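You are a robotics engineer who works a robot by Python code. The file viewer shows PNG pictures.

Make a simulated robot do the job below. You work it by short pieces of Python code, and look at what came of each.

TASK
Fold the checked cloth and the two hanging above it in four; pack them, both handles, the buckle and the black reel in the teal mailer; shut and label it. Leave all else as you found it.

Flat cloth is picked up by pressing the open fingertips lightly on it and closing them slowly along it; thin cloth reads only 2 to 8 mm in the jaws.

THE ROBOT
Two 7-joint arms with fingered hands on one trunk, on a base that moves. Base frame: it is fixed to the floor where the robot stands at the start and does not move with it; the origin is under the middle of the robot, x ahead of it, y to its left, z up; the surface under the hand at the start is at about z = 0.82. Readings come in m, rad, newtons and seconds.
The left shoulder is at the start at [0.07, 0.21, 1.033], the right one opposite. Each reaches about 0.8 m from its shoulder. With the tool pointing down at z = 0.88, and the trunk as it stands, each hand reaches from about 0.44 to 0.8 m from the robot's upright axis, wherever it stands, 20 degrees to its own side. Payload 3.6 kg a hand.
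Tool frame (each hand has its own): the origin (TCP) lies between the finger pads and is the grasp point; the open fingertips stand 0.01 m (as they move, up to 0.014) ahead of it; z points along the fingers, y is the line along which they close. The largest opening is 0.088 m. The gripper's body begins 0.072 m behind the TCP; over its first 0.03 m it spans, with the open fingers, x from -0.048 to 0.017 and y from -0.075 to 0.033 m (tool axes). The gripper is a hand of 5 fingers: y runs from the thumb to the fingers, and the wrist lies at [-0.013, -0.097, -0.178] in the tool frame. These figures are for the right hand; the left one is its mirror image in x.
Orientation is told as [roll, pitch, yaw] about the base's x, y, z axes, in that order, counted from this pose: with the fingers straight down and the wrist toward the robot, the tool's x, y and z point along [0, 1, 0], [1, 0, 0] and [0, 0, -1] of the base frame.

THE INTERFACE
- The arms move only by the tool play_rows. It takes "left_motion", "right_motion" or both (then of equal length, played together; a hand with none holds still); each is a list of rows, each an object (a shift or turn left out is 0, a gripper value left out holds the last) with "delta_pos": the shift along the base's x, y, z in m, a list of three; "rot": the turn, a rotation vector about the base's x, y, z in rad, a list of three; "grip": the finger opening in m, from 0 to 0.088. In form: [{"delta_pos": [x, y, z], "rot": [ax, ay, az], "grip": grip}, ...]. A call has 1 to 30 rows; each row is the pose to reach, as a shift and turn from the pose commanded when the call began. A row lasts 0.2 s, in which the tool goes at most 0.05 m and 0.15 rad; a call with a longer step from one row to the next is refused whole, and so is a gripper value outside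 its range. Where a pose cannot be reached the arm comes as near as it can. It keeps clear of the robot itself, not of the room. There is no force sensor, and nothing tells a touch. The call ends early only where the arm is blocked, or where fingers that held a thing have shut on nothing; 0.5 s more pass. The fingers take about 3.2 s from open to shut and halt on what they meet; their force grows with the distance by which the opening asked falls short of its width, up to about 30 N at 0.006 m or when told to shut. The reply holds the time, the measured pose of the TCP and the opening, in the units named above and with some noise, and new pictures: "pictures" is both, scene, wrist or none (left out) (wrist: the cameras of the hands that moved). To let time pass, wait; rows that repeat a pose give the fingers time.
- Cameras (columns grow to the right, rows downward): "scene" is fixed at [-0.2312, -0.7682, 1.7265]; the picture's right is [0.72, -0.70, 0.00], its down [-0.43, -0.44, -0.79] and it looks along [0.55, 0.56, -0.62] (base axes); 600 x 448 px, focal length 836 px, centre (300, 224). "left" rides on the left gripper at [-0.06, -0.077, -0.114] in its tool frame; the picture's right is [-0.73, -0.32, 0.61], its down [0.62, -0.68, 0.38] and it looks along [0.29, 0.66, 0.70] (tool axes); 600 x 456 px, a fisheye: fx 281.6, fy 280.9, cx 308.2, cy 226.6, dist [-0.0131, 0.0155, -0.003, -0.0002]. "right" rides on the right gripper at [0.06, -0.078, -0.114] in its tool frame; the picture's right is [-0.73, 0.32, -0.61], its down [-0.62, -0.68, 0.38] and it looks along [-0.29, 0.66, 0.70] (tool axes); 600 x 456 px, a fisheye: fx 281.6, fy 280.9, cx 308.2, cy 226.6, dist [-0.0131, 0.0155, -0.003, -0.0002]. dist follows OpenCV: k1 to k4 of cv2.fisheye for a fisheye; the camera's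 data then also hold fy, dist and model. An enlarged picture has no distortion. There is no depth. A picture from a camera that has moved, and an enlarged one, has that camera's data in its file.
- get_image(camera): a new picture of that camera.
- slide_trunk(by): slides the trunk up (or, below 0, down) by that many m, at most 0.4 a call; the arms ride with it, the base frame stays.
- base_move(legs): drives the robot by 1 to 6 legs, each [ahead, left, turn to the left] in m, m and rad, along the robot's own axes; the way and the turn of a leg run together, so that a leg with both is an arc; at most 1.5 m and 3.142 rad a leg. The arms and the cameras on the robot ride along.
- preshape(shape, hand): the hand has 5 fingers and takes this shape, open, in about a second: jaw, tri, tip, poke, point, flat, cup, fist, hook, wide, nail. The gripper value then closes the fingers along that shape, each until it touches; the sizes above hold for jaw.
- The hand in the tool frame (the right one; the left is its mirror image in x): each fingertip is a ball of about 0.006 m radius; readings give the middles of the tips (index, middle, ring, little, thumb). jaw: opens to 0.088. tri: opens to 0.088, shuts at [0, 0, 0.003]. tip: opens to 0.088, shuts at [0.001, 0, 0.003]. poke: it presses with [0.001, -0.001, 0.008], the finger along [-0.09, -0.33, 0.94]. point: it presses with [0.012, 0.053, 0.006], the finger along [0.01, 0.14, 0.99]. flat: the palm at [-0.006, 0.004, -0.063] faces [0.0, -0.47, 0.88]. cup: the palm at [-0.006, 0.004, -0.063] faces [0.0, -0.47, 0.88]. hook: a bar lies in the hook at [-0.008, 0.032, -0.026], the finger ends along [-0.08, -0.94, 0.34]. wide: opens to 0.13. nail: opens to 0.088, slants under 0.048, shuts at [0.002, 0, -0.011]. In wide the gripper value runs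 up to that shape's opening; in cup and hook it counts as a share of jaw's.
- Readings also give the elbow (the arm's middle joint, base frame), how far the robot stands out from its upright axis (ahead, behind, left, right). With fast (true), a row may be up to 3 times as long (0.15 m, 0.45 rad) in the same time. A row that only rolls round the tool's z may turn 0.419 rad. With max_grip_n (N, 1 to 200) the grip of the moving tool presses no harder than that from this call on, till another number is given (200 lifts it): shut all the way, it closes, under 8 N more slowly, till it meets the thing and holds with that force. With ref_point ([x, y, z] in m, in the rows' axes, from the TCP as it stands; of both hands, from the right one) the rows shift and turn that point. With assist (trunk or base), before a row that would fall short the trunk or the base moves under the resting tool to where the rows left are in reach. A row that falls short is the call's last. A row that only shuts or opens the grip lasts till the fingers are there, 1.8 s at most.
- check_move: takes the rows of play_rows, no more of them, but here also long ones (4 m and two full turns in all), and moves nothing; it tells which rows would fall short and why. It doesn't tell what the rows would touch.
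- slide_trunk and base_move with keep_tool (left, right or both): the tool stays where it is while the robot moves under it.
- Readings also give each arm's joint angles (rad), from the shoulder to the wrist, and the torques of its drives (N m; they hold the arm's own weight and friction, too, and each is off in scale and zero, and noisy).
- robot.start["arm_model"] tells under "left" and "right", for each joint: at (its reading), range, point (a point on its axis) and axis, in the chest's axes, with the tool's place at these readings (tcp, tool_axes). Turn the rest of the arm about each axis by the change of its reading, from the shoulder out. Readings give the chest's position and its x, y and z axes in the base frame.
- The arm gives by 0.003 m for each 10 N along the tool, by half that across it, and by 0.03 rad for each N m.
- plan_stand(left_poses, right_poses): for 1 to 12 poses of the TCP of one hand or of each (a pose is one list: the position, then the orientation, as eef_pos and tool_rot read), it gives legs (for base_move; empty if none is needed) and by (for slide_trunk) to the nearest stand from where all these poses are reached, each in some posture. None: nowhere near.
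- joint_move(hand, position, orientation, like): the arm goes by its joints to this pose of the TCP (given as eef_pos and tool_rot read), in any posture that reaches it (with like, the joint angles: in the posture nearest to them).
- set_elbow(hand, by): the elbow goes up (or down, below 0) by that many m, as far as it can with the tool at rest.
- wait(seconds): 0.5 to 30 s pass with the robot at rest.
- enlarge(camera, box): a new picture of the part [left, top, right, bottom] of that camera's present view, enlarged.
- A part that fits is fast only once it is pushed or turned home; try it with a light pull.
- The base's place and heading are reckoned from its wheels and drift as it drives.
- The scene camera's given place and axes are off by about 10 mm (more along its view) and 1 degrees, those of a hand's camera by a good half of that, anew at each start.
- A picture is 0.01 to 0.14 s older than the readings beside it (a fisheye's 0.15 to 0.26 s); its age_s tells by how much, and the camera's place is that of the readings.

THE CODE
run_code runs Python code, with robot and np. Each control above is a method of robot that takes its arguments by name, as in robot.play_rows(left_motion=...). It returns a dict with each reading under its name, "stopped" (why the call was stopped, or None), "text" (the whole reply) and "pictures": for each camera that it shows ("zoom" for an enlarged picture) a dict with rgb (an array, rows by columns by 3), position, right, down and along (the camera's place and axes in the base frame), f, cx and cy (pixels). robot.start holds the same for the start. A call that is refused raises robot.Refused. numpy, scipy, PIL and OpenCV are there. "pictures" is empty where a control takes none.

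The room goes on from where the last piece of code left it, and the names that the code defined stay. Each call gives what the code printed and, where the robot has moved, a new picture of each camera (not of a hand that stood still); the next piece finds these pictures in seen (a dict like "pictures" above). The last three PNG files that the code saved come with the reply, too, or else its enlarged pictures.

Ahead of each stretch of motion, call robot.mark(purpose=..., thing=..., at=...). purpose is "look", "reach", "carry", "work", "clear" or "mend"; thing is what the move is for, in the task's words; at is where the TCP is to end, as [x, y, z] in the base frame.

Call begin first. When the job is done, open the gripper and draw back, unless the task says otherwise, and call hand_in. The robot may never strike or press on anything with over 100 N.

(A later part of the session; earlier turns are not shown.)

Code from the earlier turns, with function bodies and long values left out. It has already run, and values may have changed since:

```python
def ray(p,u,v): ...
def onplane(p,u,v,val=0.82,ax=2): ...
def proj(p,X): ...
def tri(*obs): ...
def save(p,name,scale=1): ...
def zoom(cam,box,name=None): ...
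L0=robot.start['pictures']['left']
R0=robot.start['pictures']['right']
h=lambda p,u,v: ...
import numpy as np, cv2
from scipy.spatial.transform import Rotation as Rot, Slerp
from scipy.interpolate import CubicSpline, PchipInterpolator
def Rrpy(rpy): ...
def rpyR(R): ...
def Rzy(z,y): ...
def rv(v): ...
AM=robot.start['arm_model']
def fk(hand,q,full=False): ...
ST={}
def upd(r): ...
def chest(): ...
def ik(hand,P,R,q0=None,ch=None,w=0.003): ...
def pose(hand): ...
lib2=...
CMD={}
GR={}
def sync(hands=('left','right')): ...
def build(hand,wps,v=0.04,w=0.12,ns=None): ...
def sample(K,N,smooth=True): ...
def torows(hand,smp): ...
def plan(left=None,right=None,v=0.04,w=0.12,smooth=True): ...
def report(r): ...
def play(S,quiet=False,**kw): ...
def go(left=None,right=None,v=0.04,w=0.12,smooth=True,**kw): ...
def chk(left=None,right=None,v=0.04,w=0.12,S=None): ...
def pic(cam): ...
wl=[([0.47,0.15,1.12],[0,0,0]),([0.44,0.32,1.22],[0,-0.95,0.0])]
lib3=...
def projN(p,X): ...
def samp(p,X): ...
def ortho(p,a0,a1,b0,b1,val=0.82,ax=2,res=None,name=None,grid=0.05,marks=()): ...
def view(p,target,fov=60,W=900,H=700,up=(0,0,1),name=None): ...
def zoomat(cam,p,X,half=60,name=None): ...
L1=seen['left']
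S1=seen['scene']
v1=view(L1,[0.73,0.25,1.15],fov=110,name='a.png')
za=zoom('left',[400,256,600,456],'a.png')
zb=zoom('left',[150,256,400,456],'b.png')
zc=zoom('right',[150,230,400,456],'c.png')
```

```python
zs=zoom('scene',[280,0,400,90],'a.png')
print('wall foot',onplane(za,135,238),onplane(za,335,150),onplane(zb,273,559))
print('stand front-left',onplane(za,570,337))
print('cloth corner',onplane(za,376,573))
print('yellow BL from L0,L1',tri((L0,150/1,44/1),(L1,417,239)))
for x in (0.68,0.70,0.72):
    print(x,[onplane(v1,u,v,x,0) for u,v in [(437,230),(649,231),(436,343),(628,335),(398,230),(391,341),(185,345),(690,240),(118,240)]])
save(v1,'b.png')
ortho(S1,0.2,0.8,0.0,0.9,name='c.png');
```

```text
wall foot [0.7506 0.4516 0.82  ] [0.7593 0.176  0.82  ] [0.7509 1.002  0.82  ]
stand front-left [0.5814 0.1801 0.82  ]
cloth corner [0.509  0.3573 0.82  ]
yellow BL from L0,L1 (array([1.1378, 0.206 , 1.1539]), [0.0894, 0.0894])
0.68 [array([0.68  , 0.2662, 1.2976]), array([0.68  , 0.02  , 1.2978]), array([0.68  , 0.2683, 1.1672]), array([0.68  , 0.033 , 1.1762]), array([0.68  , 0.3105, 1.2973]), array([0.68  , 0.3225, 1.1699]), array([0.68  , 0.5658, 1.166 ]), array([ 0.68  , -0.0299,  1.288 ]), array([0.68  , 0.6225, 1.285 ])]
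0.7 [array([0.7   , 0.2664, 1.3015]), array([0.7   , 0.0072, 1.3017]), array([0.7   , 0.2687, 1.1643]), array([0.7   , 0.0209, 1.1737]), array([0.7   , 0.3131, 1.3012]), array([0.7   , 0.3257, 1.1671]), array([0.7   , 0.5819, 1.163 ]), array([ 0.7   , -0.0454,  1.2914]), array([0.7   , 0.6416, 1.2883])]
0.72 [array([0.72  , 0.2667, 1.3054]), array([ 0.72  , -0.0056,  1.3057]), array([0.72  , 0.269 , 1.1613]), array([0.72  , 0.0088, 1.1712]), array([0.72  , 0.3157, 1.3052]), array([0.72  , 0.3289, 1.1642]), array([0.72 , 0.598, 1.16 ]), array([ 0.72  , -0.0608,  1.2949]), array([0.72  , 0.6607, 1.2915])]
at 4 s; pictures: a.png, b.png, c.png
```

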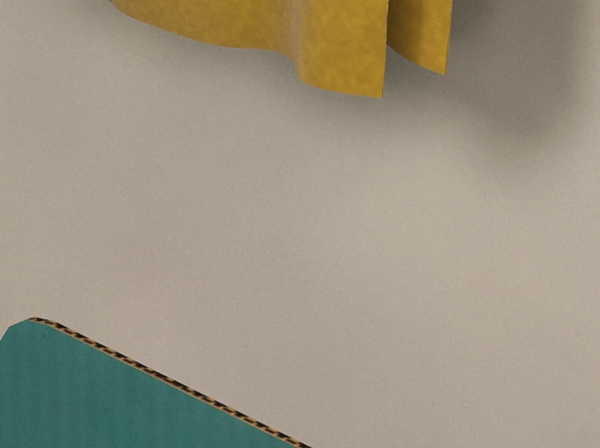

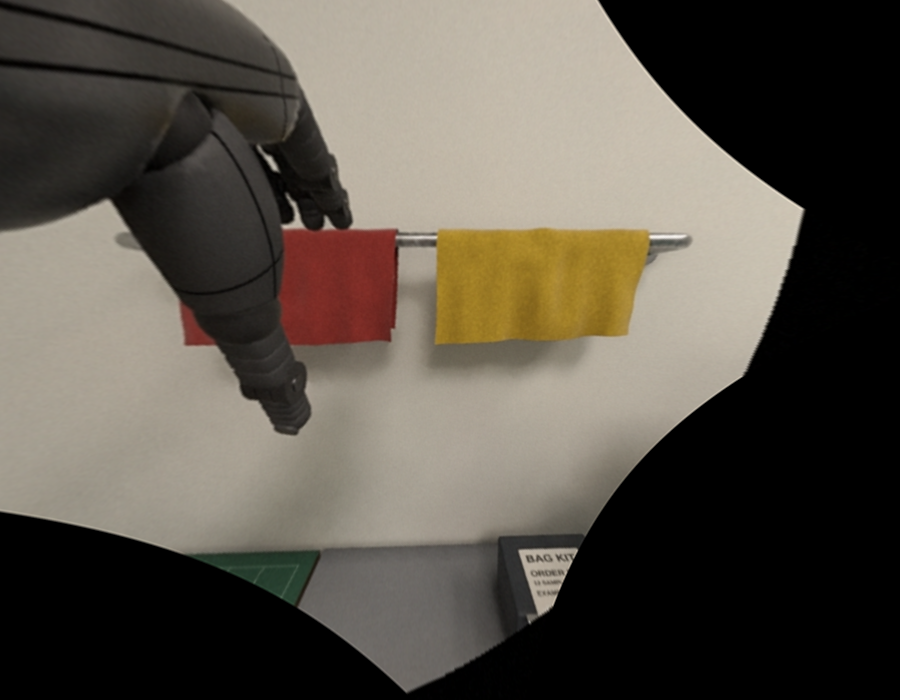

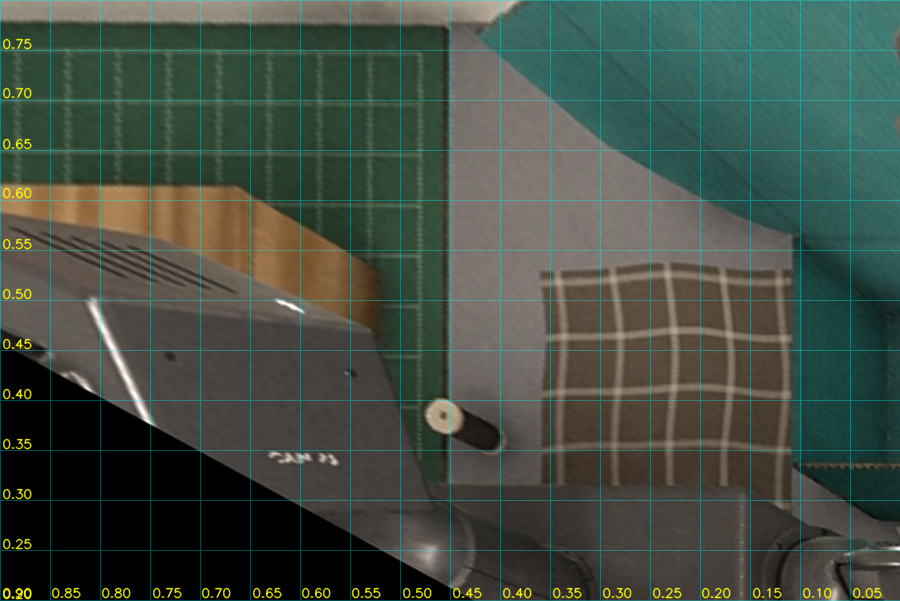

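```python
def margin(hand,q):
    rg=np.array(AM[hand]['range']);return np.minimum(q-rg[:,0],rg[:,1]-q).min()
def ikseq(hand,poses,bx,by,tz,q0=None,yaw=0,verbose=True):
    ch=(np.array([bx,by,tz]),Rot.from_euler('z',yaw).as_matrix());q=np.array(ST[hand+'_joint angles']) if q0 is None else q0;out=[]
    for P,rpy in poses:
        R=Rrpy(rpy) if np.ndim(rpy)==1 else rpy
        q,e,a=ik(hand,P,R,q,ch);pts=fk(hand,q,True)[2]@ch[1].T+ch[0]
        out.append((e,a,margin(hand,q)))
        if verbose: print('  ',hand,np.round(P,3),'e=%.3f a=%.2f m=%.2f'%out[-1],q.round(2),'elbow',pts[3].round(2))
    return np.array(out)
PL=[([0.285,0.335,0.83],[0,0,0]),([0.39,0.335,0.93],[0,0,0]),([0.495,0.335,0.835],[0,0.2,0]),([0.45,0.125,0.83],[0,0,-1.57]),([0.45,0.35,0.85],[0,-0.5,-1.57])]
PR=[([0.285,0.135,0.83],[0,0,0]),([0.39,0.135,0.93],[0,0,0]),([0.495,0.135,0.835],[0,0.2,0])]
for bx,tz in [(-0.05,1.25),(-0.1,1.15),(-0.1,1.25),(-0.1,1.33),(-0.15,1.2)]:
    print(bx,tz);ikseq('left',PL,bx,0.235,tz);ikseq('right',PR,bx,0.235,tz)
print(robot.plan_stand(left_poses=[list(P)+r for P,r in PL],right_poses=[list(P)+r for P,r in PR])['text'])
```

```text
-0.05 1.25
   left [0.285 0.335 0.83 ] e=0.001 a=0.01 m=0.04 [ 1.48  0.36 -2.53  2.24  0.25 -1.37  2.43] elbow [0.31 0.54 1.2 ]
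   left [0.39  0.335 0.93 ] e=0.000 a=0.00 m=0.15 [ 1.84  0.46 -2.41  2.19  0.6  -1.1   2.15] elbow [0.3  0.56 1.3 ]
   left [0.495 0.335 0.835] e=0.000 a=0.00 m=0.18 [ 1.59  0.3  -2.38  1.47  1.03 -0.67  1.62] elbow [0.32 0.52 1.23]
   left [0.45  0.125 0.83 ] e=0.000 a=0.00 m=0.47 [ 1.11  0.07 -1.65  1.    1.72 -0.74 -0.85] elbow [0.29 0.44 1.11]
   left [0.45 0.35 0.85] e=0.000 a=0.00 m=0.35 [ 0.74  0.64 -1.08  1.13  2.26 -1.07 -1.71] elbow [0.2  0.61 1.07]
   right [0.285 0.135 0.83 ] e=0.000 a=0.00 m=0.04 [-0.16  0.47 -0.72  2.25 -0.25 -1.37  0.86] elbow [-0.   -0.1   0.97]
   right [0.39  0.135 0.93 ] e=0.009 a=0.09 m=0.04 [-0.12 -0.36 -0.17  2.21 -0.38 -1.37 -0.08] elbow [0.01 0.14 0.96]
   right [0.495 0.135 0.835] e=0.000 a=0.00 m=0.04 [ 0.35 -0.29  0.03  1.47 -0.29 -1.37  0.  ] elbow [0.15 0.11 0.98]
-0.1 1.15
   left [0.285 0.335 0.83 ] e=0.000 a=0.00 m=0.04 [ 1.62  0.61 -2.21  2.37  0.5  -1.37  2.06] elbow [0.23 0.6  1.14]
   left [0.39  0.335 0.93 ] e=0.000 a=0.00 m=0.22 [ 1.85  0.66 -2.03  2.13  0.92 -1.19  1.67] elbow [0.22 0.61 1.21]
   left [0.495 0.335 0.835] e=0.000 a=0.00 m=0.46 [ 1.58  0.44 -1.98  1.41  1.2  -0.95  1.19] elbow [0.26 0.55 1.14]
   left [0.45  0.125 0.83 ] e=0.000 a=0.00 m=0.44 [ 1.24  0.04 -1.46  0.93  1.72 -0.97 -0.85] elbow [0.26 0.43 1.05]
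   left [0.45 0.35 0.85] e=0.000 a=0.00 m=0.23 [ 0.9   0.62 -0.99  1.14  2.18 -1.18 -1.49] elbow [0.19 0.61 1.  ]
   right [0.285 0.135 0.83 ] e=0.000 a=0.00 m=0.04 [ 1.6   0.63 -2.2   2.37  0.49 -1.37  2.03] elbow [ 0.23 -0.14  1.14]
   right [0.39  0.135 0.93 ] e=0.000 a=0.00 m=0.21 [ 1.83  0.67 -2.01  2.13  0.91 -1.2   1.65] elbow [ 0.22 -0.14  1.2 ]
   right [0.495 0.135 0.835] e=0.000 a=0.00 m=0.45 [ 1.56  0.45 -1.96  1.42  1.19 -0.96  1.18] elbow [ 0.26 -0.08  1.14]
-0.1 1.25
   left [0.285 0.335 0.83 ] e=0.000 a=0.00 m=0.07 [ 1.18  0.64 -2.07  2.13  0.21 -1.34  1.92] elbow [0.2  0.61 1.14]
   left [0.39  0.335 0.93 ] e=0.000 a=0.00 m=0.19 [ 1.44  0.67 -1.9   2.02  0.6  -1.23  1.65] elbow [0.22 0.61 1.21]
   left [0.495 0.335 0.835] e=0.000 a=0.00 m=0.52 [ 1.26  0.38 -1.82  1.2   0.97 -0.9   1.13] elbow [0.25 0.53 1.15]
   left [0.45  0.125 0.83 ] e=0.001 a=0.00 m=0.25 [ 1.03 -0.15 -1.27  0.51  1.6  -0.95 -1.19] elbow [0.23 0.37 1.11]
   left [0.45 0.35 0.85] e=0.000 a=0.00 m=0.12 [ 0.79  0.4  -0.82  0.75  2.03 -1.3  -1.76] elbow [0.19 0.55 1.06]
   right [0.285 0.135 0.83 ] e=0.000 a=0.00 m=0.04 [ 0.03  0.48 -0.75  2.13 -0.12 -1.37  0.88] elbow [-0.   -0.1   0.97]
   right [0.39  0.135 0.93 ] e=0.000 a=0.00 m=0.04 [ 1.07  0.71 -1.47  2.02  0.5  -1.37  1.38] elbow [ 0.19 -0.15  1.13]
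   right [0.495 0.135 0.835] e=0.000 a=0.00 m=0.36 [ 1.05  0.39 -1.43  1.2   0.77 -1.06  0.96] elbow [ 0.23 -0.07  1.11]
-0.1 1.33
   left [0.285 0.335 0.83 ] e=0.000 a=0.00 m=0.20 [ 0.99  0.57 -2.07  1.87  0.06 -1.21  1.96] elbow [0.19 0.59 1.17]
   left [0.39  0.335 0.93 ] e=0.000 a=0.00 m=0.29 [ 1.27  0.6  -1.94  1.85  0.43 -1.13  1.71] elbow [0.22 0.6  1.24]
   left [0.495 0.335 0.835] e=0.000 a=0.00 m=0.65 [ 1.09  0.25 -1.8   0.89  0.94 -0.74  1.04] elbow [0.24 0.49 1.18]
   left [0.45  0.125 0.83 ] e=0.019 a=0.07 m=0.12 [ 0.93 -0.28 -1.16  0.2   1.6  -0.81 -1.48] elbow [0.21 0.34 1.17]
   left [0.45 0.35 0.85] e=0.011 a=0.05 m=0.08 [ 0.86  0.18 -0.78  0.2   2.   -1.33 -2.13] elbow [0.21 0.48 1.15]
   right [0.285 0.135 0.83 ] e=0.000 a=0.00 m=0.25 [ 0.13  0.54 -0.99  1.87 -0.17 -1.16  1.14] elbow [ 0.02 -0.11  1.06]
   right [0.39  0.135 0.93 ] e=0.000 a=0.00 m=0.07 [ 0.43  0.49 -0.88  1.86  0.13 -1.34  0.94] elbow [ 0.1  -0.1   1.08]
   right [0.495 0.135 0.835] e=0.000 a=0.00 m=0.43 [ 0.71  0.16 -0.85  0.89  0.36 -0.99  0.61] elbow [ 0.18 -0.    1.11]
-0.15 1.2
   left [0.285 0.335 0.83 ] e=0.000 a=0.00 m=0.14 [ 1.35  0.65 -2.03  2.11  0.41 -1.27  1.83] elbow [0.17 0.61 1.13]
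   left [0.39  0.335 0.93 ] e=0.000 a=0.00 m=0.25 [ 1.57  0.63 -1.87  1.89  0.8  -1.17  1.5 ] elbow [0.18 0.61 1.19]
   left [0.495 0.335 0.835] e=0.000 a=0.00 m=0.48 [ 1.33  0.3  -1.75  0.99  1.15 -0.93  0.9 ] elbow [0.21 0.51 1.12]
   left [0.45  0.125 0.83 ] e=0.010 a=0.05 m=0.12 [ 1.18 -0.28 -1.21  0.21  1.69 -1.02 -1.34] elbow [0.19 0.34 1.1 ]
   left [0.45 0.35 0.85] e=0.001 a=0.00 m=0.04 [ 1.08  0.3  -1.17  0.38  2.35 -1.37 -1.86] elbow [0.19 0.51 1.07]
   right [0.285 0.135 0.83 ] e=0.000 a=0.00 m=0.04 [ 0.98  0.74 -1.6   2.11  0.32 -1.37  1.53] elbow [ 0.12 -0.16  1.06]
   right [0.39  0.135 0.93 ] e=0.000 a=0.00 m=0.05 [ 1.21  0.66 -1.43  1.89  0.67 -1.36  1.27] elbow [ 0.16 -0.14  1.11]
   right [0.495 0.135 0.835] e=0.000 a=0.00 m=0.34 [ 1.16  0.3  -1.39  1.    0.9  -1.07  0.79] elbow [ 0.2  -0.04  1.09]
legs: [[0.0, 0.225, 0.0]]
by: 0.2
at 4 s; pictures: scene
```

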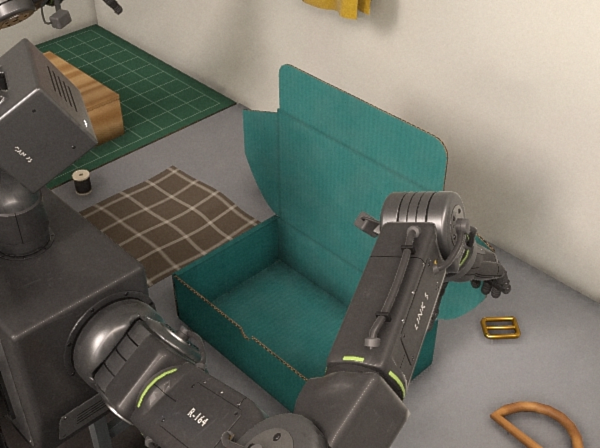

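```python
za=zoom('right',[0,300,160,456],'a.png')
zb=zoom('scene',[0,300,200,448],'b.png')
zc=zoom('right',[280,356,440,456],'c.png')
```

```text
at 4 s; pictures: a.png, b.png, c.png
```

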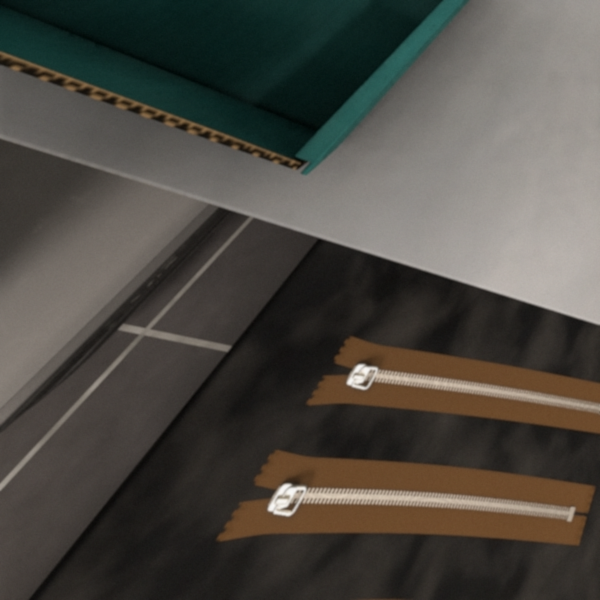

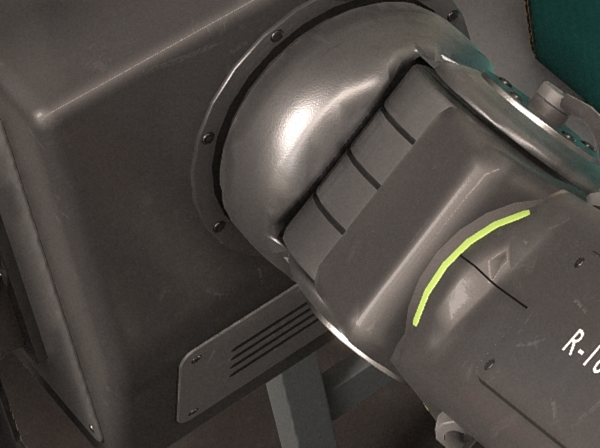

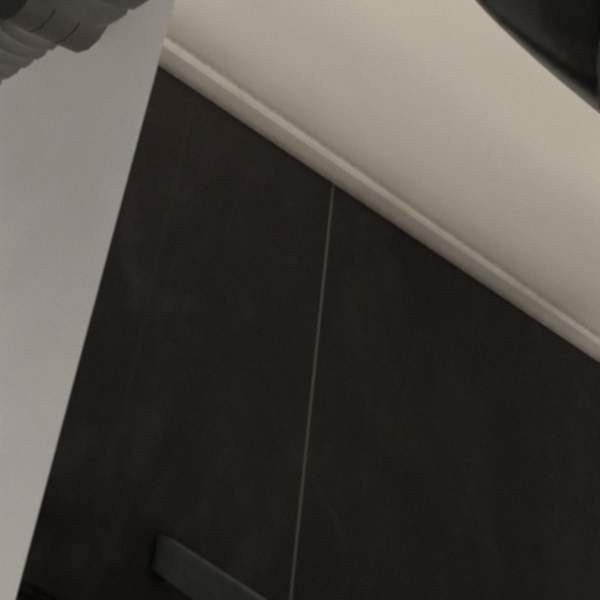

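```python
za=zoom('right',[0,200,260,456],'a.png')
zb=zoom('right',[60,356,200,456],'b.png')
zc=zoom('right',[100,300,300,456],'c.png')
for z in (za,zb,zc): print({k:(v if k!='rgb' else v.shape) for k,v in z.items() if k in('f','cx','cy','rgb')})
```

```text
{'f': 259.5, 'cx': 556.2, 'cy': 43.5, 'rgb': (600, 600, 3)}
{'f': 352.0, 'cx': 754.7, 'cy': -155.0, 'rgb': (600, 600, 3)}
{'f': 465.1, 'cx': 613.8, 'cy': -101.6, 'rgb': (600, 600, 3)}
at 4 s; pictures: a.png, b.png, c.png
```

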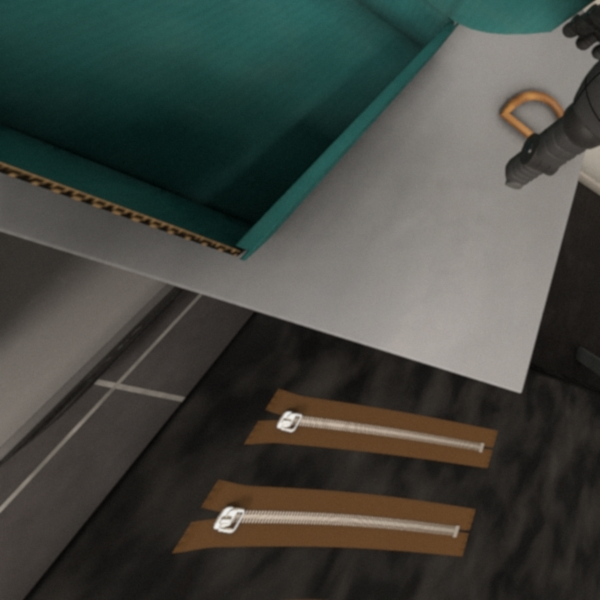

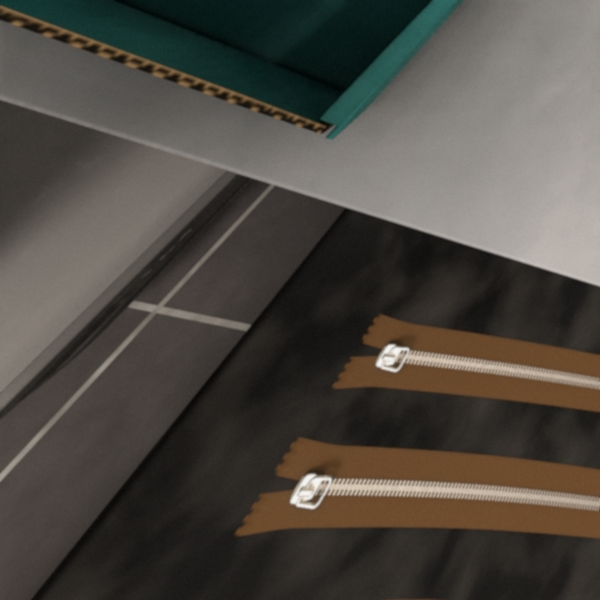

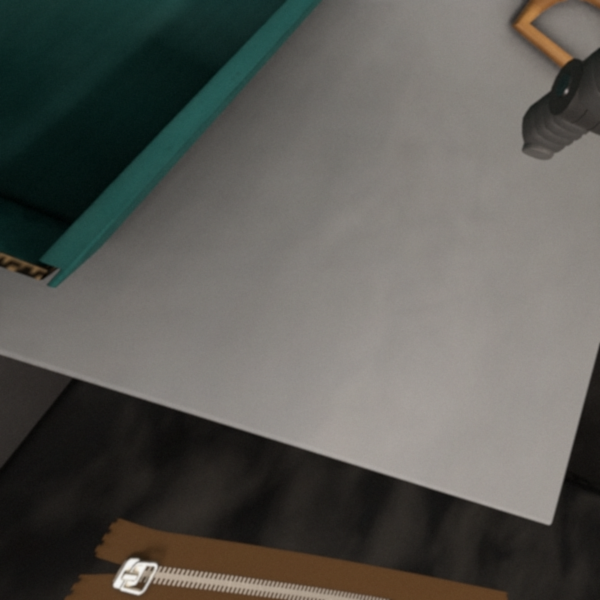

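```python
robot.mark(purpose='reach',thing='the checked cloth',at=[0.285,0.335,0.83])
r=upd(robot.base_move(legs=[[-0.12,0.235,0]]));sync();report(r);print(ST['robot x, y, heading'])
Lb=pic('left');Rb=pic('right')
r=upd(robot.slide_trunk(by=0.21,keep_tool='both'));sync();report(r);print(ST['chest position'],ST['left_elbow'],ST['right_elbow'])
```

```text
t=5.8 stopped=None
 left p=[0.3208 0.5524 1.2205] rpy=[-0.005 -0.946 -0.002] w=0.0878 err=[0. 0. 0.] q=[ 2.65  1.53 -1.74  2.3   1.06 -1.09  0.9 ]
 right p=[ 0.2682 -0.1419  1.0395] rpy=[ 0.     0.002 -0.002] w=0.0878 err=[0. 0. 0.] q=[ 0.57  2.03 -0.16  2.14  1.86 -1.14  0.49]
[-0.1206, 0.2321, -0.003]
t=7.6 stopped=None
 left p=[0.3204 0.5514 1.2197] rpy=[-0.003 -0.948 -0.003] w=0.0878 err=[0. 0. 0.] q=[ 2.51  1.72 -1.83  2.5   0.83 -0.99  0.99]
 right p=[ 0.2679 -0.1426  1.0379] rpy=[ 0.002  0.002 -0.002] w=0.0878 err=[0. 0. 0.] q=[ 0.64  2.02 -0.48  2.29  1.64 -0.93  0.59]
[-0.1178, 0.2318, 1.1144] [-0.052, 0.749, 1.095] [-0.102, -0.261, 1.227]
at 8 s; pictures: scene, right, left
```

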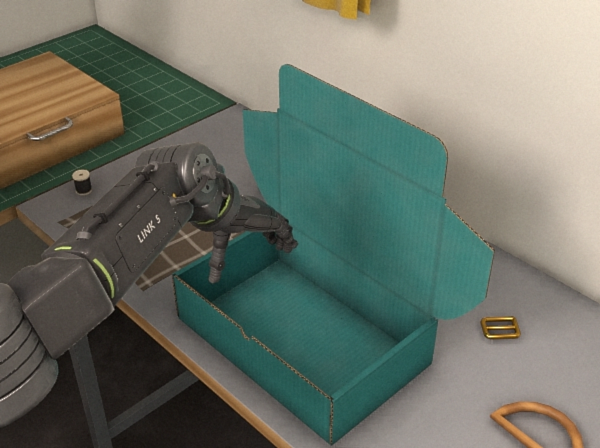

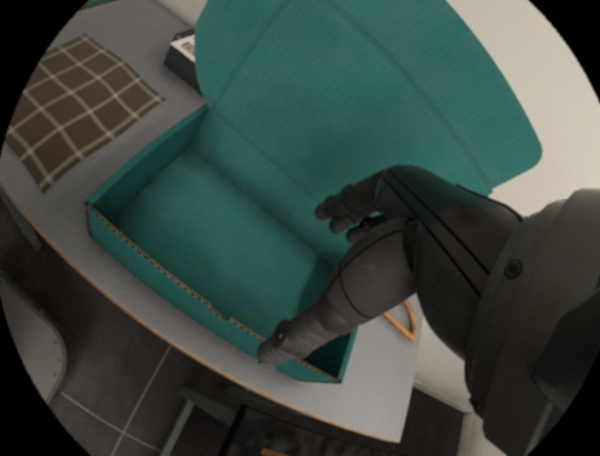

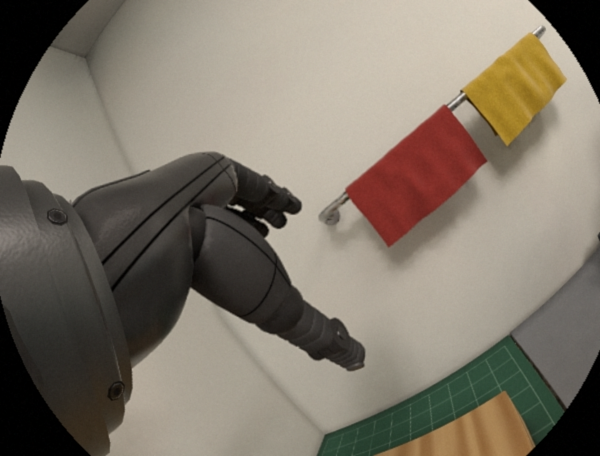

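```python
print(r['text'][-400:])
S2=seen['scene'];L2=seen['left'];R2=seen['right']
zS2a=zoom('scene',[160,200,460,448],'a.png')
zS2b=zoom('scene',[220,50,520,330],'b.png')
zR2=zoom('right',[130,340,430,456],'c.png')
```

```text
2.021, -0.476, 2.293, 1.639, -0.93, 0.586]
right_joint torques: [3.78, 7.33, 5.67, -1.9, -0.11, 0.3, 0.08]
right_elbow: [-0.102, -0.261, 1.227]
trunk travel left (down, up): [-0.653, 0.287]
robot x, y, heading: [-0.1207, 0.2322, -0.003]
stands out: [0.48, 0.27, 0.58, 0.57]
chest position: [-0.1178, 0.2318, 1.1144]
chest axes: [[1.0, -0.0032, -0.0008], [0.0032, 1.0, 0.0001], [0.0008, -0.0001, 1.0]]
at 8 s; pictures: a.png, b.png, c.png
```

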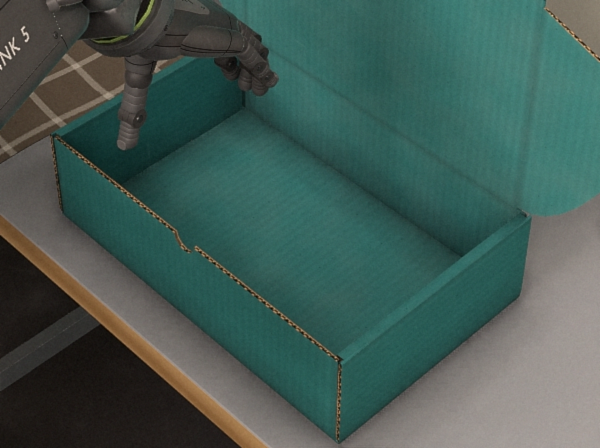

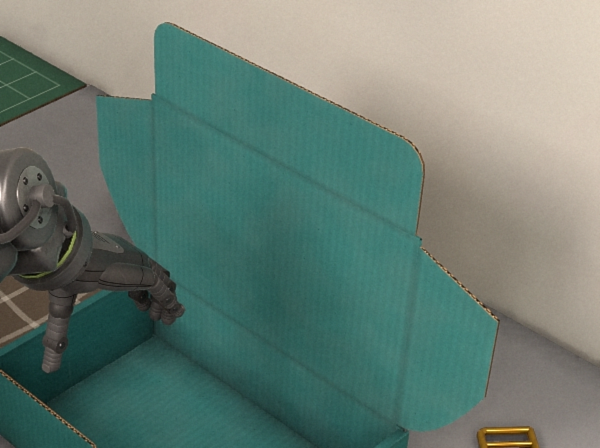

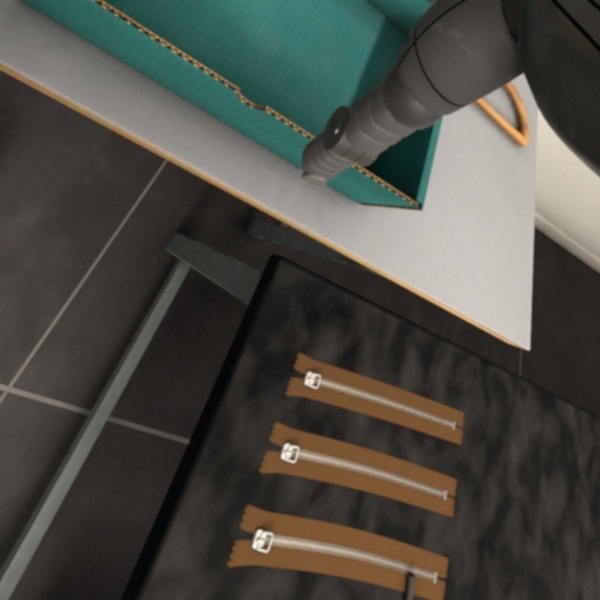

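```python
zL2a=zoom('left',[310,80,500,260],'a.png')
zL2b=zoom('left',[440,10,580,160],'b.png')
zR2b=zoom('right',[10,20,220,230],'c.png')
```

```text
at 8 s; pictures: a.png, b.png, c.png
```

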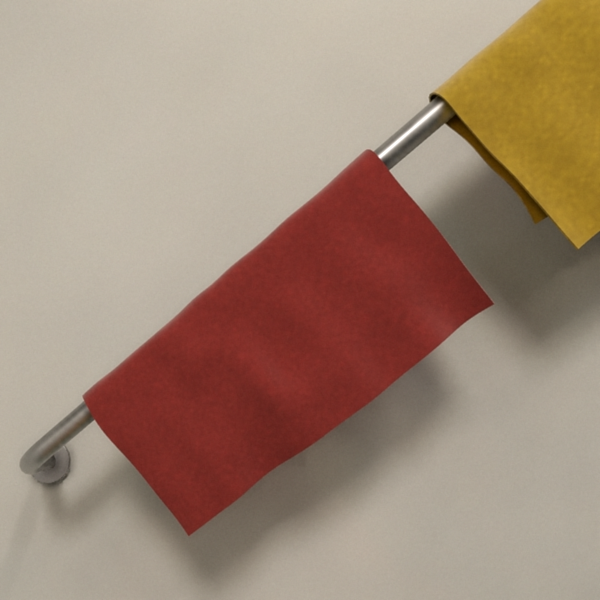

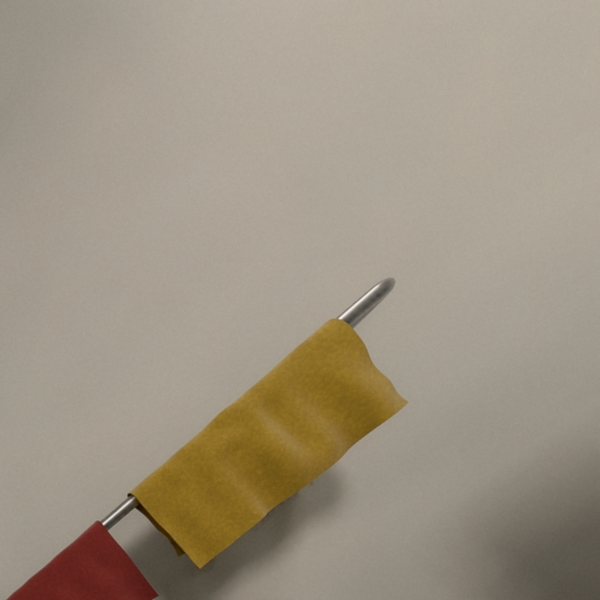

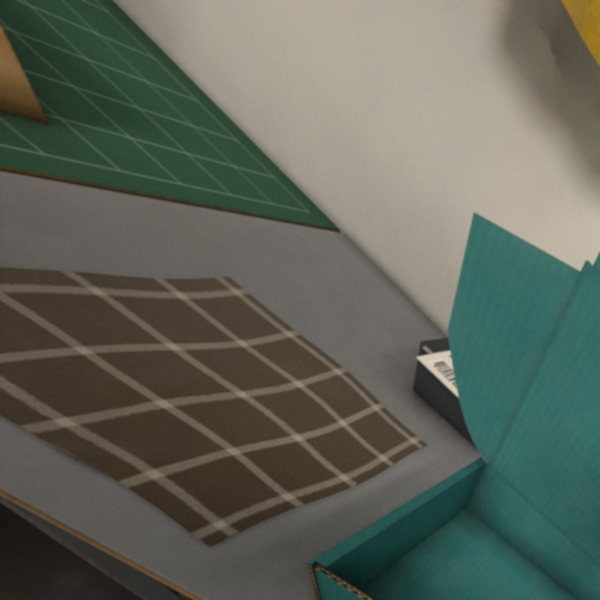

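```python
print('red BR',tri((v1,391,341),(zL2a,494,304)))
print('red BL',tri((v1,185,345),(zL2a,189,535)))
print('yel BL',tri((v1,436,343),(zL2a,579,248)))
print('yel BR',tri((v1,628,335),(zL2b,408,402)))
print('yel back BL?',onplane(zL2a,535,223,0.268,1))
print('rail at red R',tri((v1,398,239),(zL2a,383,160)))
print('rail at yel L',tri((v1,437,239),(zL2a,445,108)))
print('cloth FR',tri((L0,369,321),(zR2b,427,443)))
print('cloth FL',tri((L0,250,391.5),(zR2b,228,277)))
print('cloth NR',onplane(zR2b,209,546))
print('flapL tip',tri((zS2b,97,96),(zR2b,473,212)))
print('lid fold L',tri((L0,283,163),(zR2b,586,261)))
print('hinge L',tri((L0,431,291),(zR2b,484,460)))
print('FL top',tri((zS2a,54,136),(zR2b,313,565)))
print('FR top',tri((R0,80,375),(zR2,420,206)))
print('table corner',tri((za,522,392),(zR2,529,350)))
ortho(R2,0.2,0.8,-0.1,0.5,name='a.png');ortho(L0,0.2,0.8,-0.1,0.5,name='b.png');ortho(S2,0.2,0.8,-0.1,0.5,name='c.png');
```

```text
red BR (array([0.6541, 0.3183, 1.1732]), [0.0003, 0.0003])
red BL (array([0.6544, 0.5451, 1.1699]), [0.0, 0.0])
yel BL (array([0.6561, 0.2679, 1.1702]), [0.0006, 0.0006])
yel BR (array([0.6585, 0.0462, 1.1794]), [0.0005, 0.0005])
yel back BL? [0.6701 0.268  1.1954]
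rail at red R (array([0.6555, 0.3076, 1.2831]), [0.0003, 0.0003])
rail at yel L (array([0.6562, 0.266 , 1.2831]), [0.0005, 0.0005])
cloth FR (array([0.5123, 0.107 , 0.8231]), [0.0031, 0.0031])
cloth FL (array([0.506 , 0.3497, 0.8244]), [0.0043, 0.0043])
cloth NR [0.2652 0.103  0.82  ]
flapL tip (array([0.4986, 0.1039, 1.0613]), [0.0014, 0.0014])
lid fold L (array([0.4802, 0.0113, 1.1018]), [0.0008, 0.0008])
hinge L (array([0.4714, 0.014 , 0.9065]), [0.0001, 0.0001])
FL top (array([0.2671, 0.0071, 0.9231]), [0.0037, 0.0037])
FR top (array([ 0.2708, -0.3022,  0.9077]), [0.0018, 0.0018])
table corner (array([ 0.2318, -0.5847,  0.8163]), [0.0007, 0.0007])
at 8 s; pictures: a.png, b.png, c.png
```

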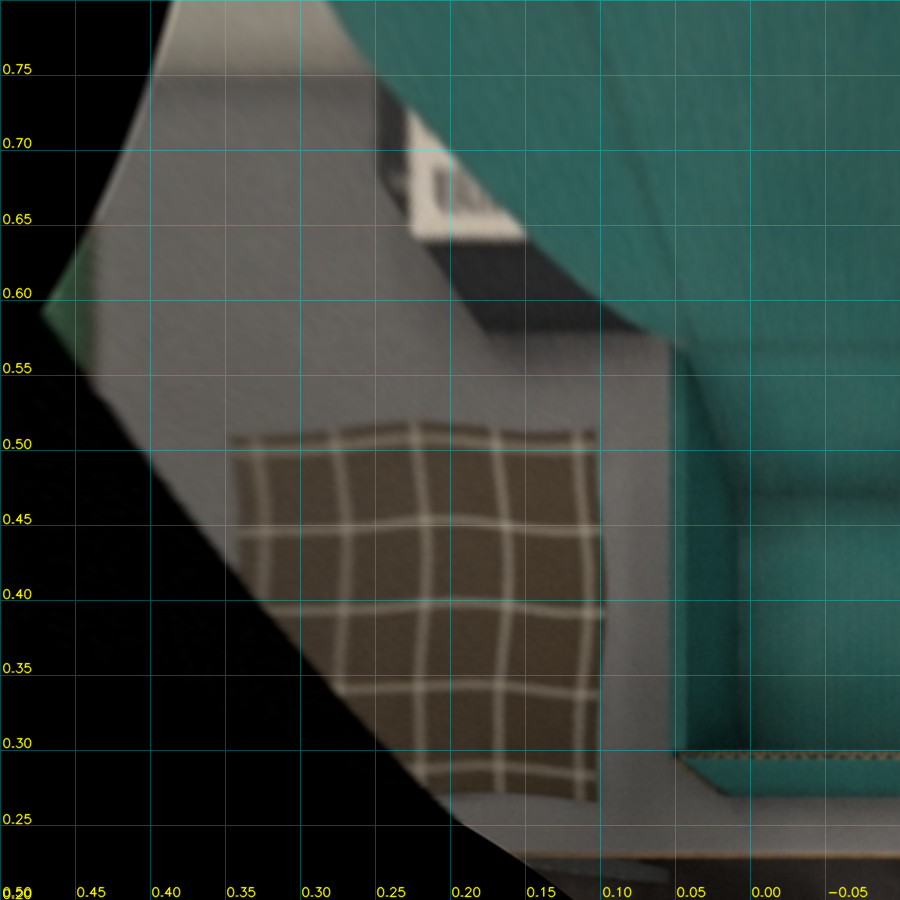

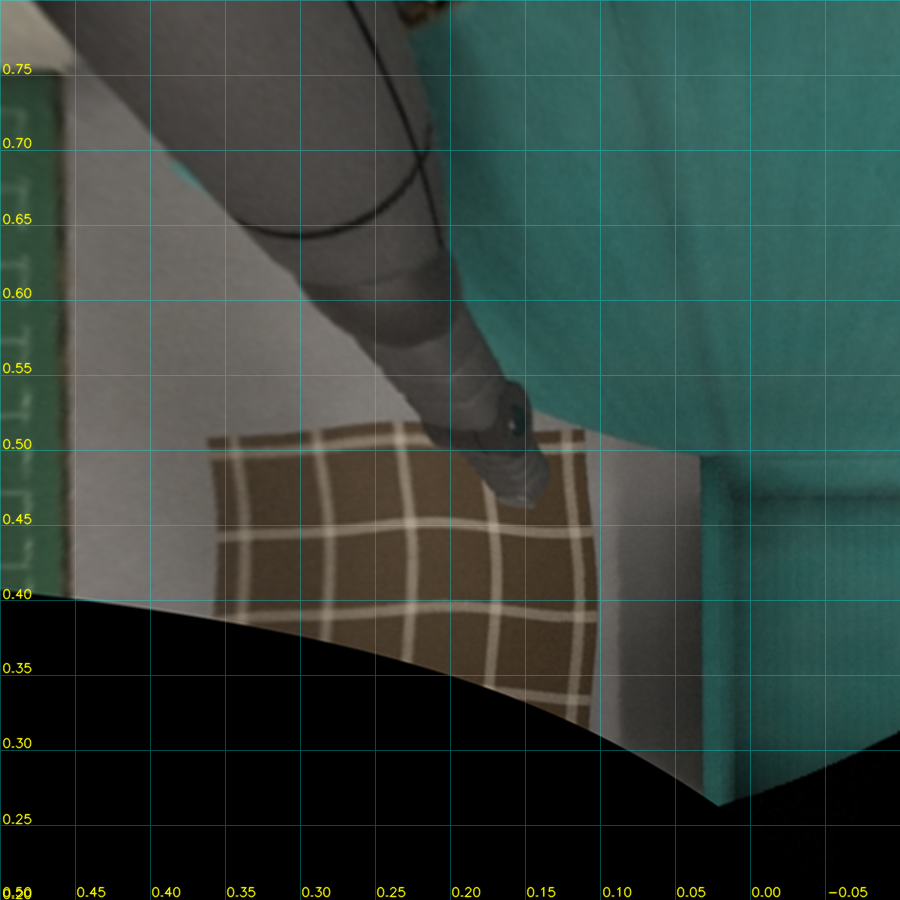

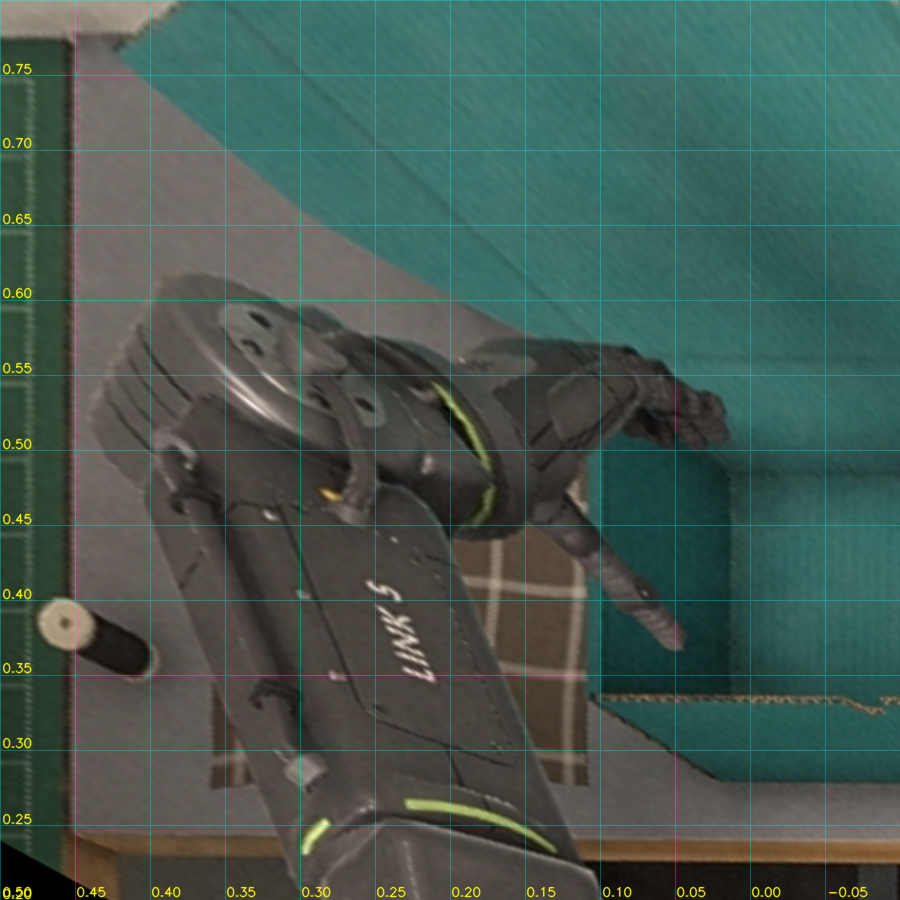

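```python
wl=[([0.33,0.345,0.98],[0,0,0],0.032)]
wr=[([0.30,-0.02,1.03],[0,0,0],0.06),([0.33,0.125,0.98],[0,0,0],0.032)]
chk(left=wl,right=wr)
```

```text
8 rows; left hand would fall short: row 1, 2, 3, 4, 5, 6, 7, 8 (row 1: joint 4 at its end (1 is at the shoulder); short by 0.021 m and 0.052 rad; another posture of the arm reaches the last pose; with assist the robot looks for a place from which the rows are in reach)
left fingertips at the last pose, as now bent (base frame): [[0.38, 0.34, 0.979], [0.381, 0.354, 0.978], [0.381, 0.368, 0.981], [0.379, 0.381, 0.997], [0.281, 0.345, 0.98]]
right fingertips at the last pose, as now bent (base frame): [[0.379, 0.13, 0.98], [0.38, 0.116, 0.979], [0.38, 0.102, 0.982], [0.378, 0.089, 0.998], [0.28, 0.125, 0.981]]
at 8 s; pictures: scene
```

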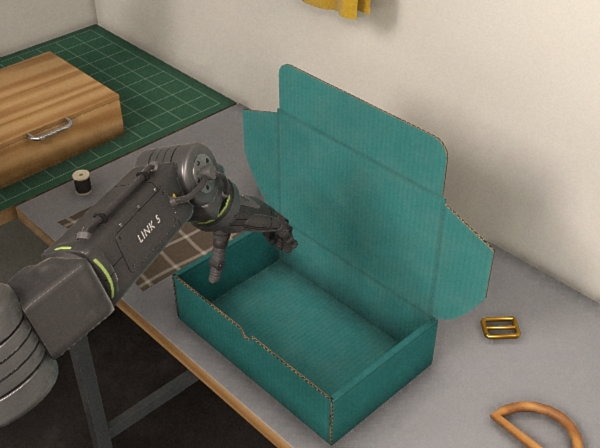

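```python
wl=[([0.375,0.47,1.11],[0,-0.4,0],0.06),([0.345,0.345,0.96],[0,0,0],0.032)]
wr=[([0.32,-0.01,1.02],[0,0,0],0.06),([0.345,0.125,0.96],[0,0,0],0.032)]
chk(left=wl,right=wr)
```

```text
10 rows; every row is in reach
left fingertips at the last pose, as now bent (base frame): [[0.395, 0.34, 0.959], [0.396, 0.354, 0.958], [0.396, 0.368, 0.961], [0.394, 0.381, 0.977], [0.296, 0.345, 0.96]]
right fingertips at the last pose, as now bent (base frame): [[0.394, 0.13, 0.96], [0.395, 0.116, 0.959], [0.395, 0.102, 0.962], [0.393, 0.089, 0.978], [0.295, 0.125, 0.961]]
at 8 s; pictures: scene
```

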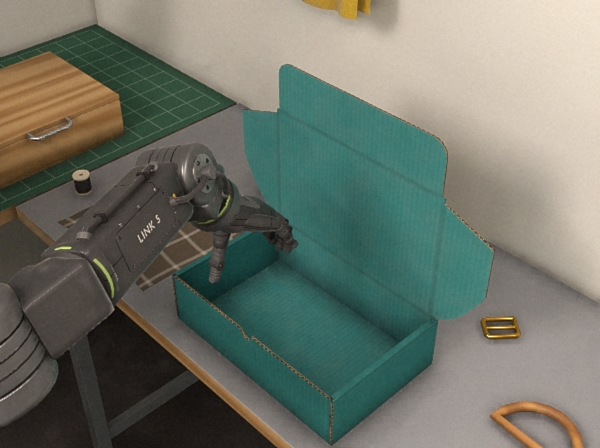

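```python
robot.mark(purpose='reach',thing='the checked cloth',at=[0.29,0.335,0.83])
r=go(left=wl,right=wr)
r=upd(robot.slide_trunk(by=0.13,keep_tool='both'));report(r);print(ST['chest position'],ST['left_elbow'],ST['right_elbow']);sync()
print(ST['left_fingertips'],ST['right_fingertips'])
```

```text
t=10.8 stopped=None
 left p=[0.3464 0.3456 0.9611] rpy=[ 0.002 -0.002 -0.004] w=0.0312 err=[0.0014 0.0006 0.0011] q=[ 2.07  0.74 -2.03  2.26  1.1  -1.23  1.63]
 right p=[0.3451 0.1253 0.961 ] rpy=[ 0.002  0.003 -0.002] w=0.0321 err=[0.0001 0.0003 0.001 ] q=[-0.89  2.52  0.92  2.25  1.16 -1.07  1.73]
t=12.5 stopped=None
 left p=[0.347  0.3458 0.9604] rpy=[ 0.002 -0.002 -0.004] w=0.0312 err=[0.002  0.0008 0.0004] q=[ 1.89  0.7  -2.14  2.25  0.83 -1.18  1.78]
 right p=[0.3451 0.125  0.96  ] rpy=[ 0.002  0.005 -0.002] w=0.0321 err=[ 0.0001 -0.     -0.    ] q=[-1.12  2.56  0.86  2.24  0.87 -1.08  1.9 ]
[-0.1153, 0.232, 1.1975] [0.196, 0.619, 1.2621] [0.2, -0.13, 1.297]
[[-0.0046, 0.0215, 0.0026], [0.009, 0.0218, 0.0034], [0.0231, 0.0226, 0.0], [0.0356, 0.0247, -0.0101], [-0.0007, -0.0226, 0.0027]] [[0.005, 0.0221, 0.0032], [-0.009, 0.0232, 0.0028], [-0.0231, 0.0216, 0.0002], [-0.0351, 0.0232, -0.0092], [0.0002, -0.0222, 0.0022]]
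at 12 s; pictures: scene, right, left
```

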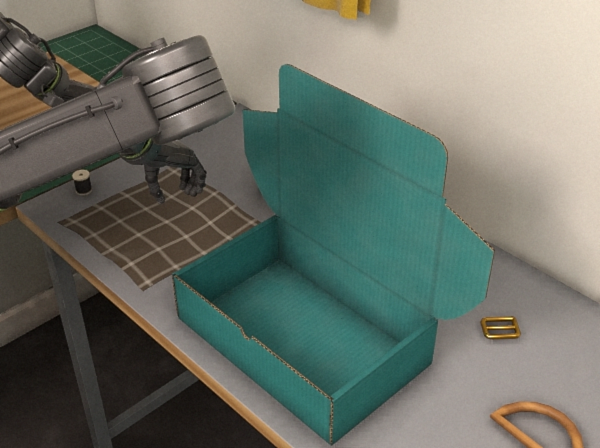

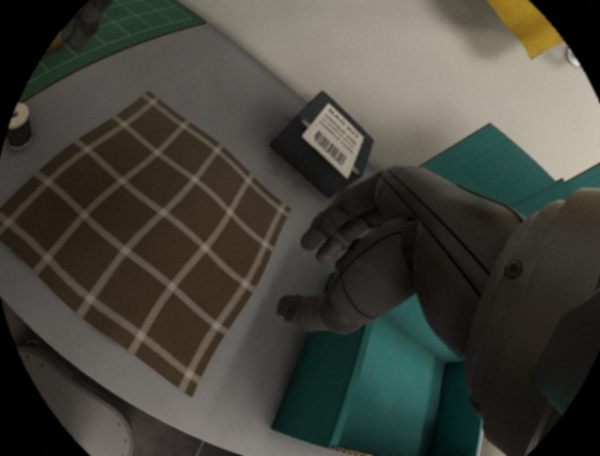

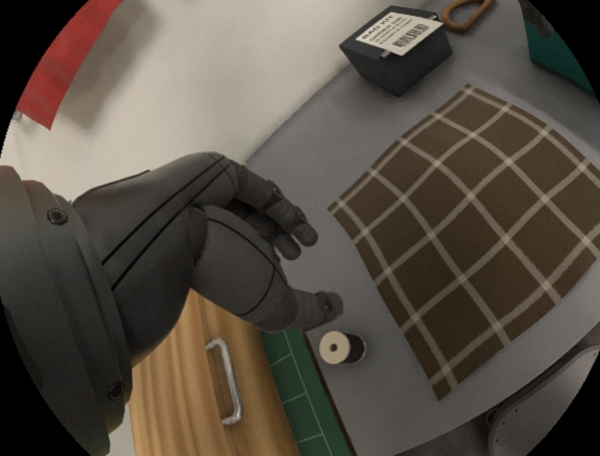

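```python
S3=seen['scene'];L3=seen['left'];R3=seen['right']
zL3=zoom('left',[330,0,540,110],'a.png')
zR3=zoom('right',[260,80,390,210],'b.png')
zL3c=zoom('left',[310,60,600,420]);zR3c=zoom('right',[0,70,310,410])
qn=np.array(ST['right_joint angles']);cp,cR=chest()
for Pt in ([0.345,0.125,0.96],[0.30,0.125,0.96],[0.3,0.05,1.05]):
    qt,e,a=ik('right',Pt,Rrpy([0,0,0]),np.array([1.8,0.7,-2.1,2.25,0.83,-1.18,1.78]))
    print(Pt,qt.round(2),e,a)
    for s in np.linspace(0,1,9):
        P,R,pts=fk('right',qn+(qt-qn)*s,True);print('   ',(cR@P+cp).round(3),rpyR(cR@R).round(2),'elbow',(cR@pts[3]+cp).round(2))
```

```text
[0.345, 0.125, 0.96] [ 1.84  0.69 -2.09  2.23  0.83 -1.21  1.76] 1.4242557909724847e-06 1.2842530941716657e-05
    [0.344 0.126 0.962] [ 0.  0. -0.] elbow [ 0.2  -0.13  1.3 ]
    [ 0.379 -0.043  1.014] [-0.09 -0.15 -0.35] elbow [ 0.12 -0.19  1.34]
    [ 0.352 -0.162  1.035] [-0.01 -0.18 -0.66] elbow [ 0.04 -0.24  1.33]
    [ 0.318 -0.202  1.006] [ 0.13 -0.07 -0.87] elbow [-0.02 -0.27  1.28]
    [ 0.313 -0.161  0.959] [ 0.26  0.1  -0.88] elbow [-0.03 -0.28  1.21]
    [ 0.33  -0.066  0.933] [ 0.37  0.22 -0.72] elbow [ 0.02 -0.27  1.15]
    [0.342 0.04  0.936] [ 0.4   0.23 -0.46] elbow [ 0.09 -0.25  1.14]
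    [0.34  0.114 0.948] [ 0.29  0.13 -0.2 ] elbow [ 0.16 -0.2   1.17]
    [0.345 0.125 0.96 ] [ 0. -0.  0.] elbow [ 0.2  -0.15  1.25]
[0.3, 0.125, 0.96] [ 1.84  0.71 -2.09  2.39  0.79 -1.31  1.87] 9.698117368653997e-06 7.715192131600573e-05
    [0.344 0.126 0.962] [ 0.  0. -0.] elbow [ 0.2  -0.13  1.3 ]
    [ 0.374 -0.04   1.012] [-0.09 -0.15 -0.34] elbow [ 0.12 -0.19  1.34]
    [ 0.344 -0.154  1.032] [-0.02 -0.18 -0.66] elbow [ 0.04 -0.24  1.33]
    [ 0.307 -0.188  1.004] [ 0.12 -0.07 -0.86] elbow [-0.02 -0.27  1.28]
    [ 0.299 -0.144  0.961] [ 0.25  0.09 -0.88] elbow [-0.03 -0.28  1.21]
    [ 0.31  -0.05   0.939] [ 0.36  0.21 -0.72] elbow [ 0.01 -0.28  1.15]
    [0.313 0.053 0.943] [ 0.39  0.22 -0.46] elbow [ 0.08 -0.25  1.14]
    [0.302 0.12  0.953] [ 0.28  0.13 -0.2 ] elbow [ 0.15 -0.21  1.17]
    [0.3   0.125 0.96 ] [0. 0. 0.] elbow [ 0.2  -0.16  1.25]
[0.3, 0.05, 1.05] [ 2.09  1.07 -2.01  2.47  1.09 -1.29  1.48] 3.5976515140280783e-05 0.00014502591741787985
    [0.344 0.126 0.962] [ 0.  0. -0.] elbow [ 0.2  -0.13  1.3 ]
    [ 0.373 -0.029  1.025] [-0.14 -0.15 -0.28] elbow [ 0.12 -0.18  1.35]
    [ 0.347 -0.142  1.066] [-0.1  -0.21 -0.55] elbow [ 0.04 -0.23  1.36]
    [ 0.308 -0.189  1.061] [ 0.03 -0.15 -0.75] elbow [-0.03 -0.26  1.32]
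    [ 0.293 -0.172  1.034] [ 0.17 -0.02 -0.78] elbow [-0.05 -0.28  1.26]
    [ 0.3   -0.107  1.016] [ 0.28  0.08 -0.65] elbow [-0.03 -0.29  1.21]
    [ 0.309 -0.027  1.02 ] [ 0.32  0.1  -0.42] elbow [ 0.02 -0.28  1.19]
    [0.307 0.034 1.035] [ 0.23  0.06 -0.18] elbow [ 0.07 -0.26  1.21]
    [0.3  0.05 1.05] [-0. -0. -0.] elbow [ 0.1  -0.23  1.27]
at 12 s; pictures: a.png, b.png
```

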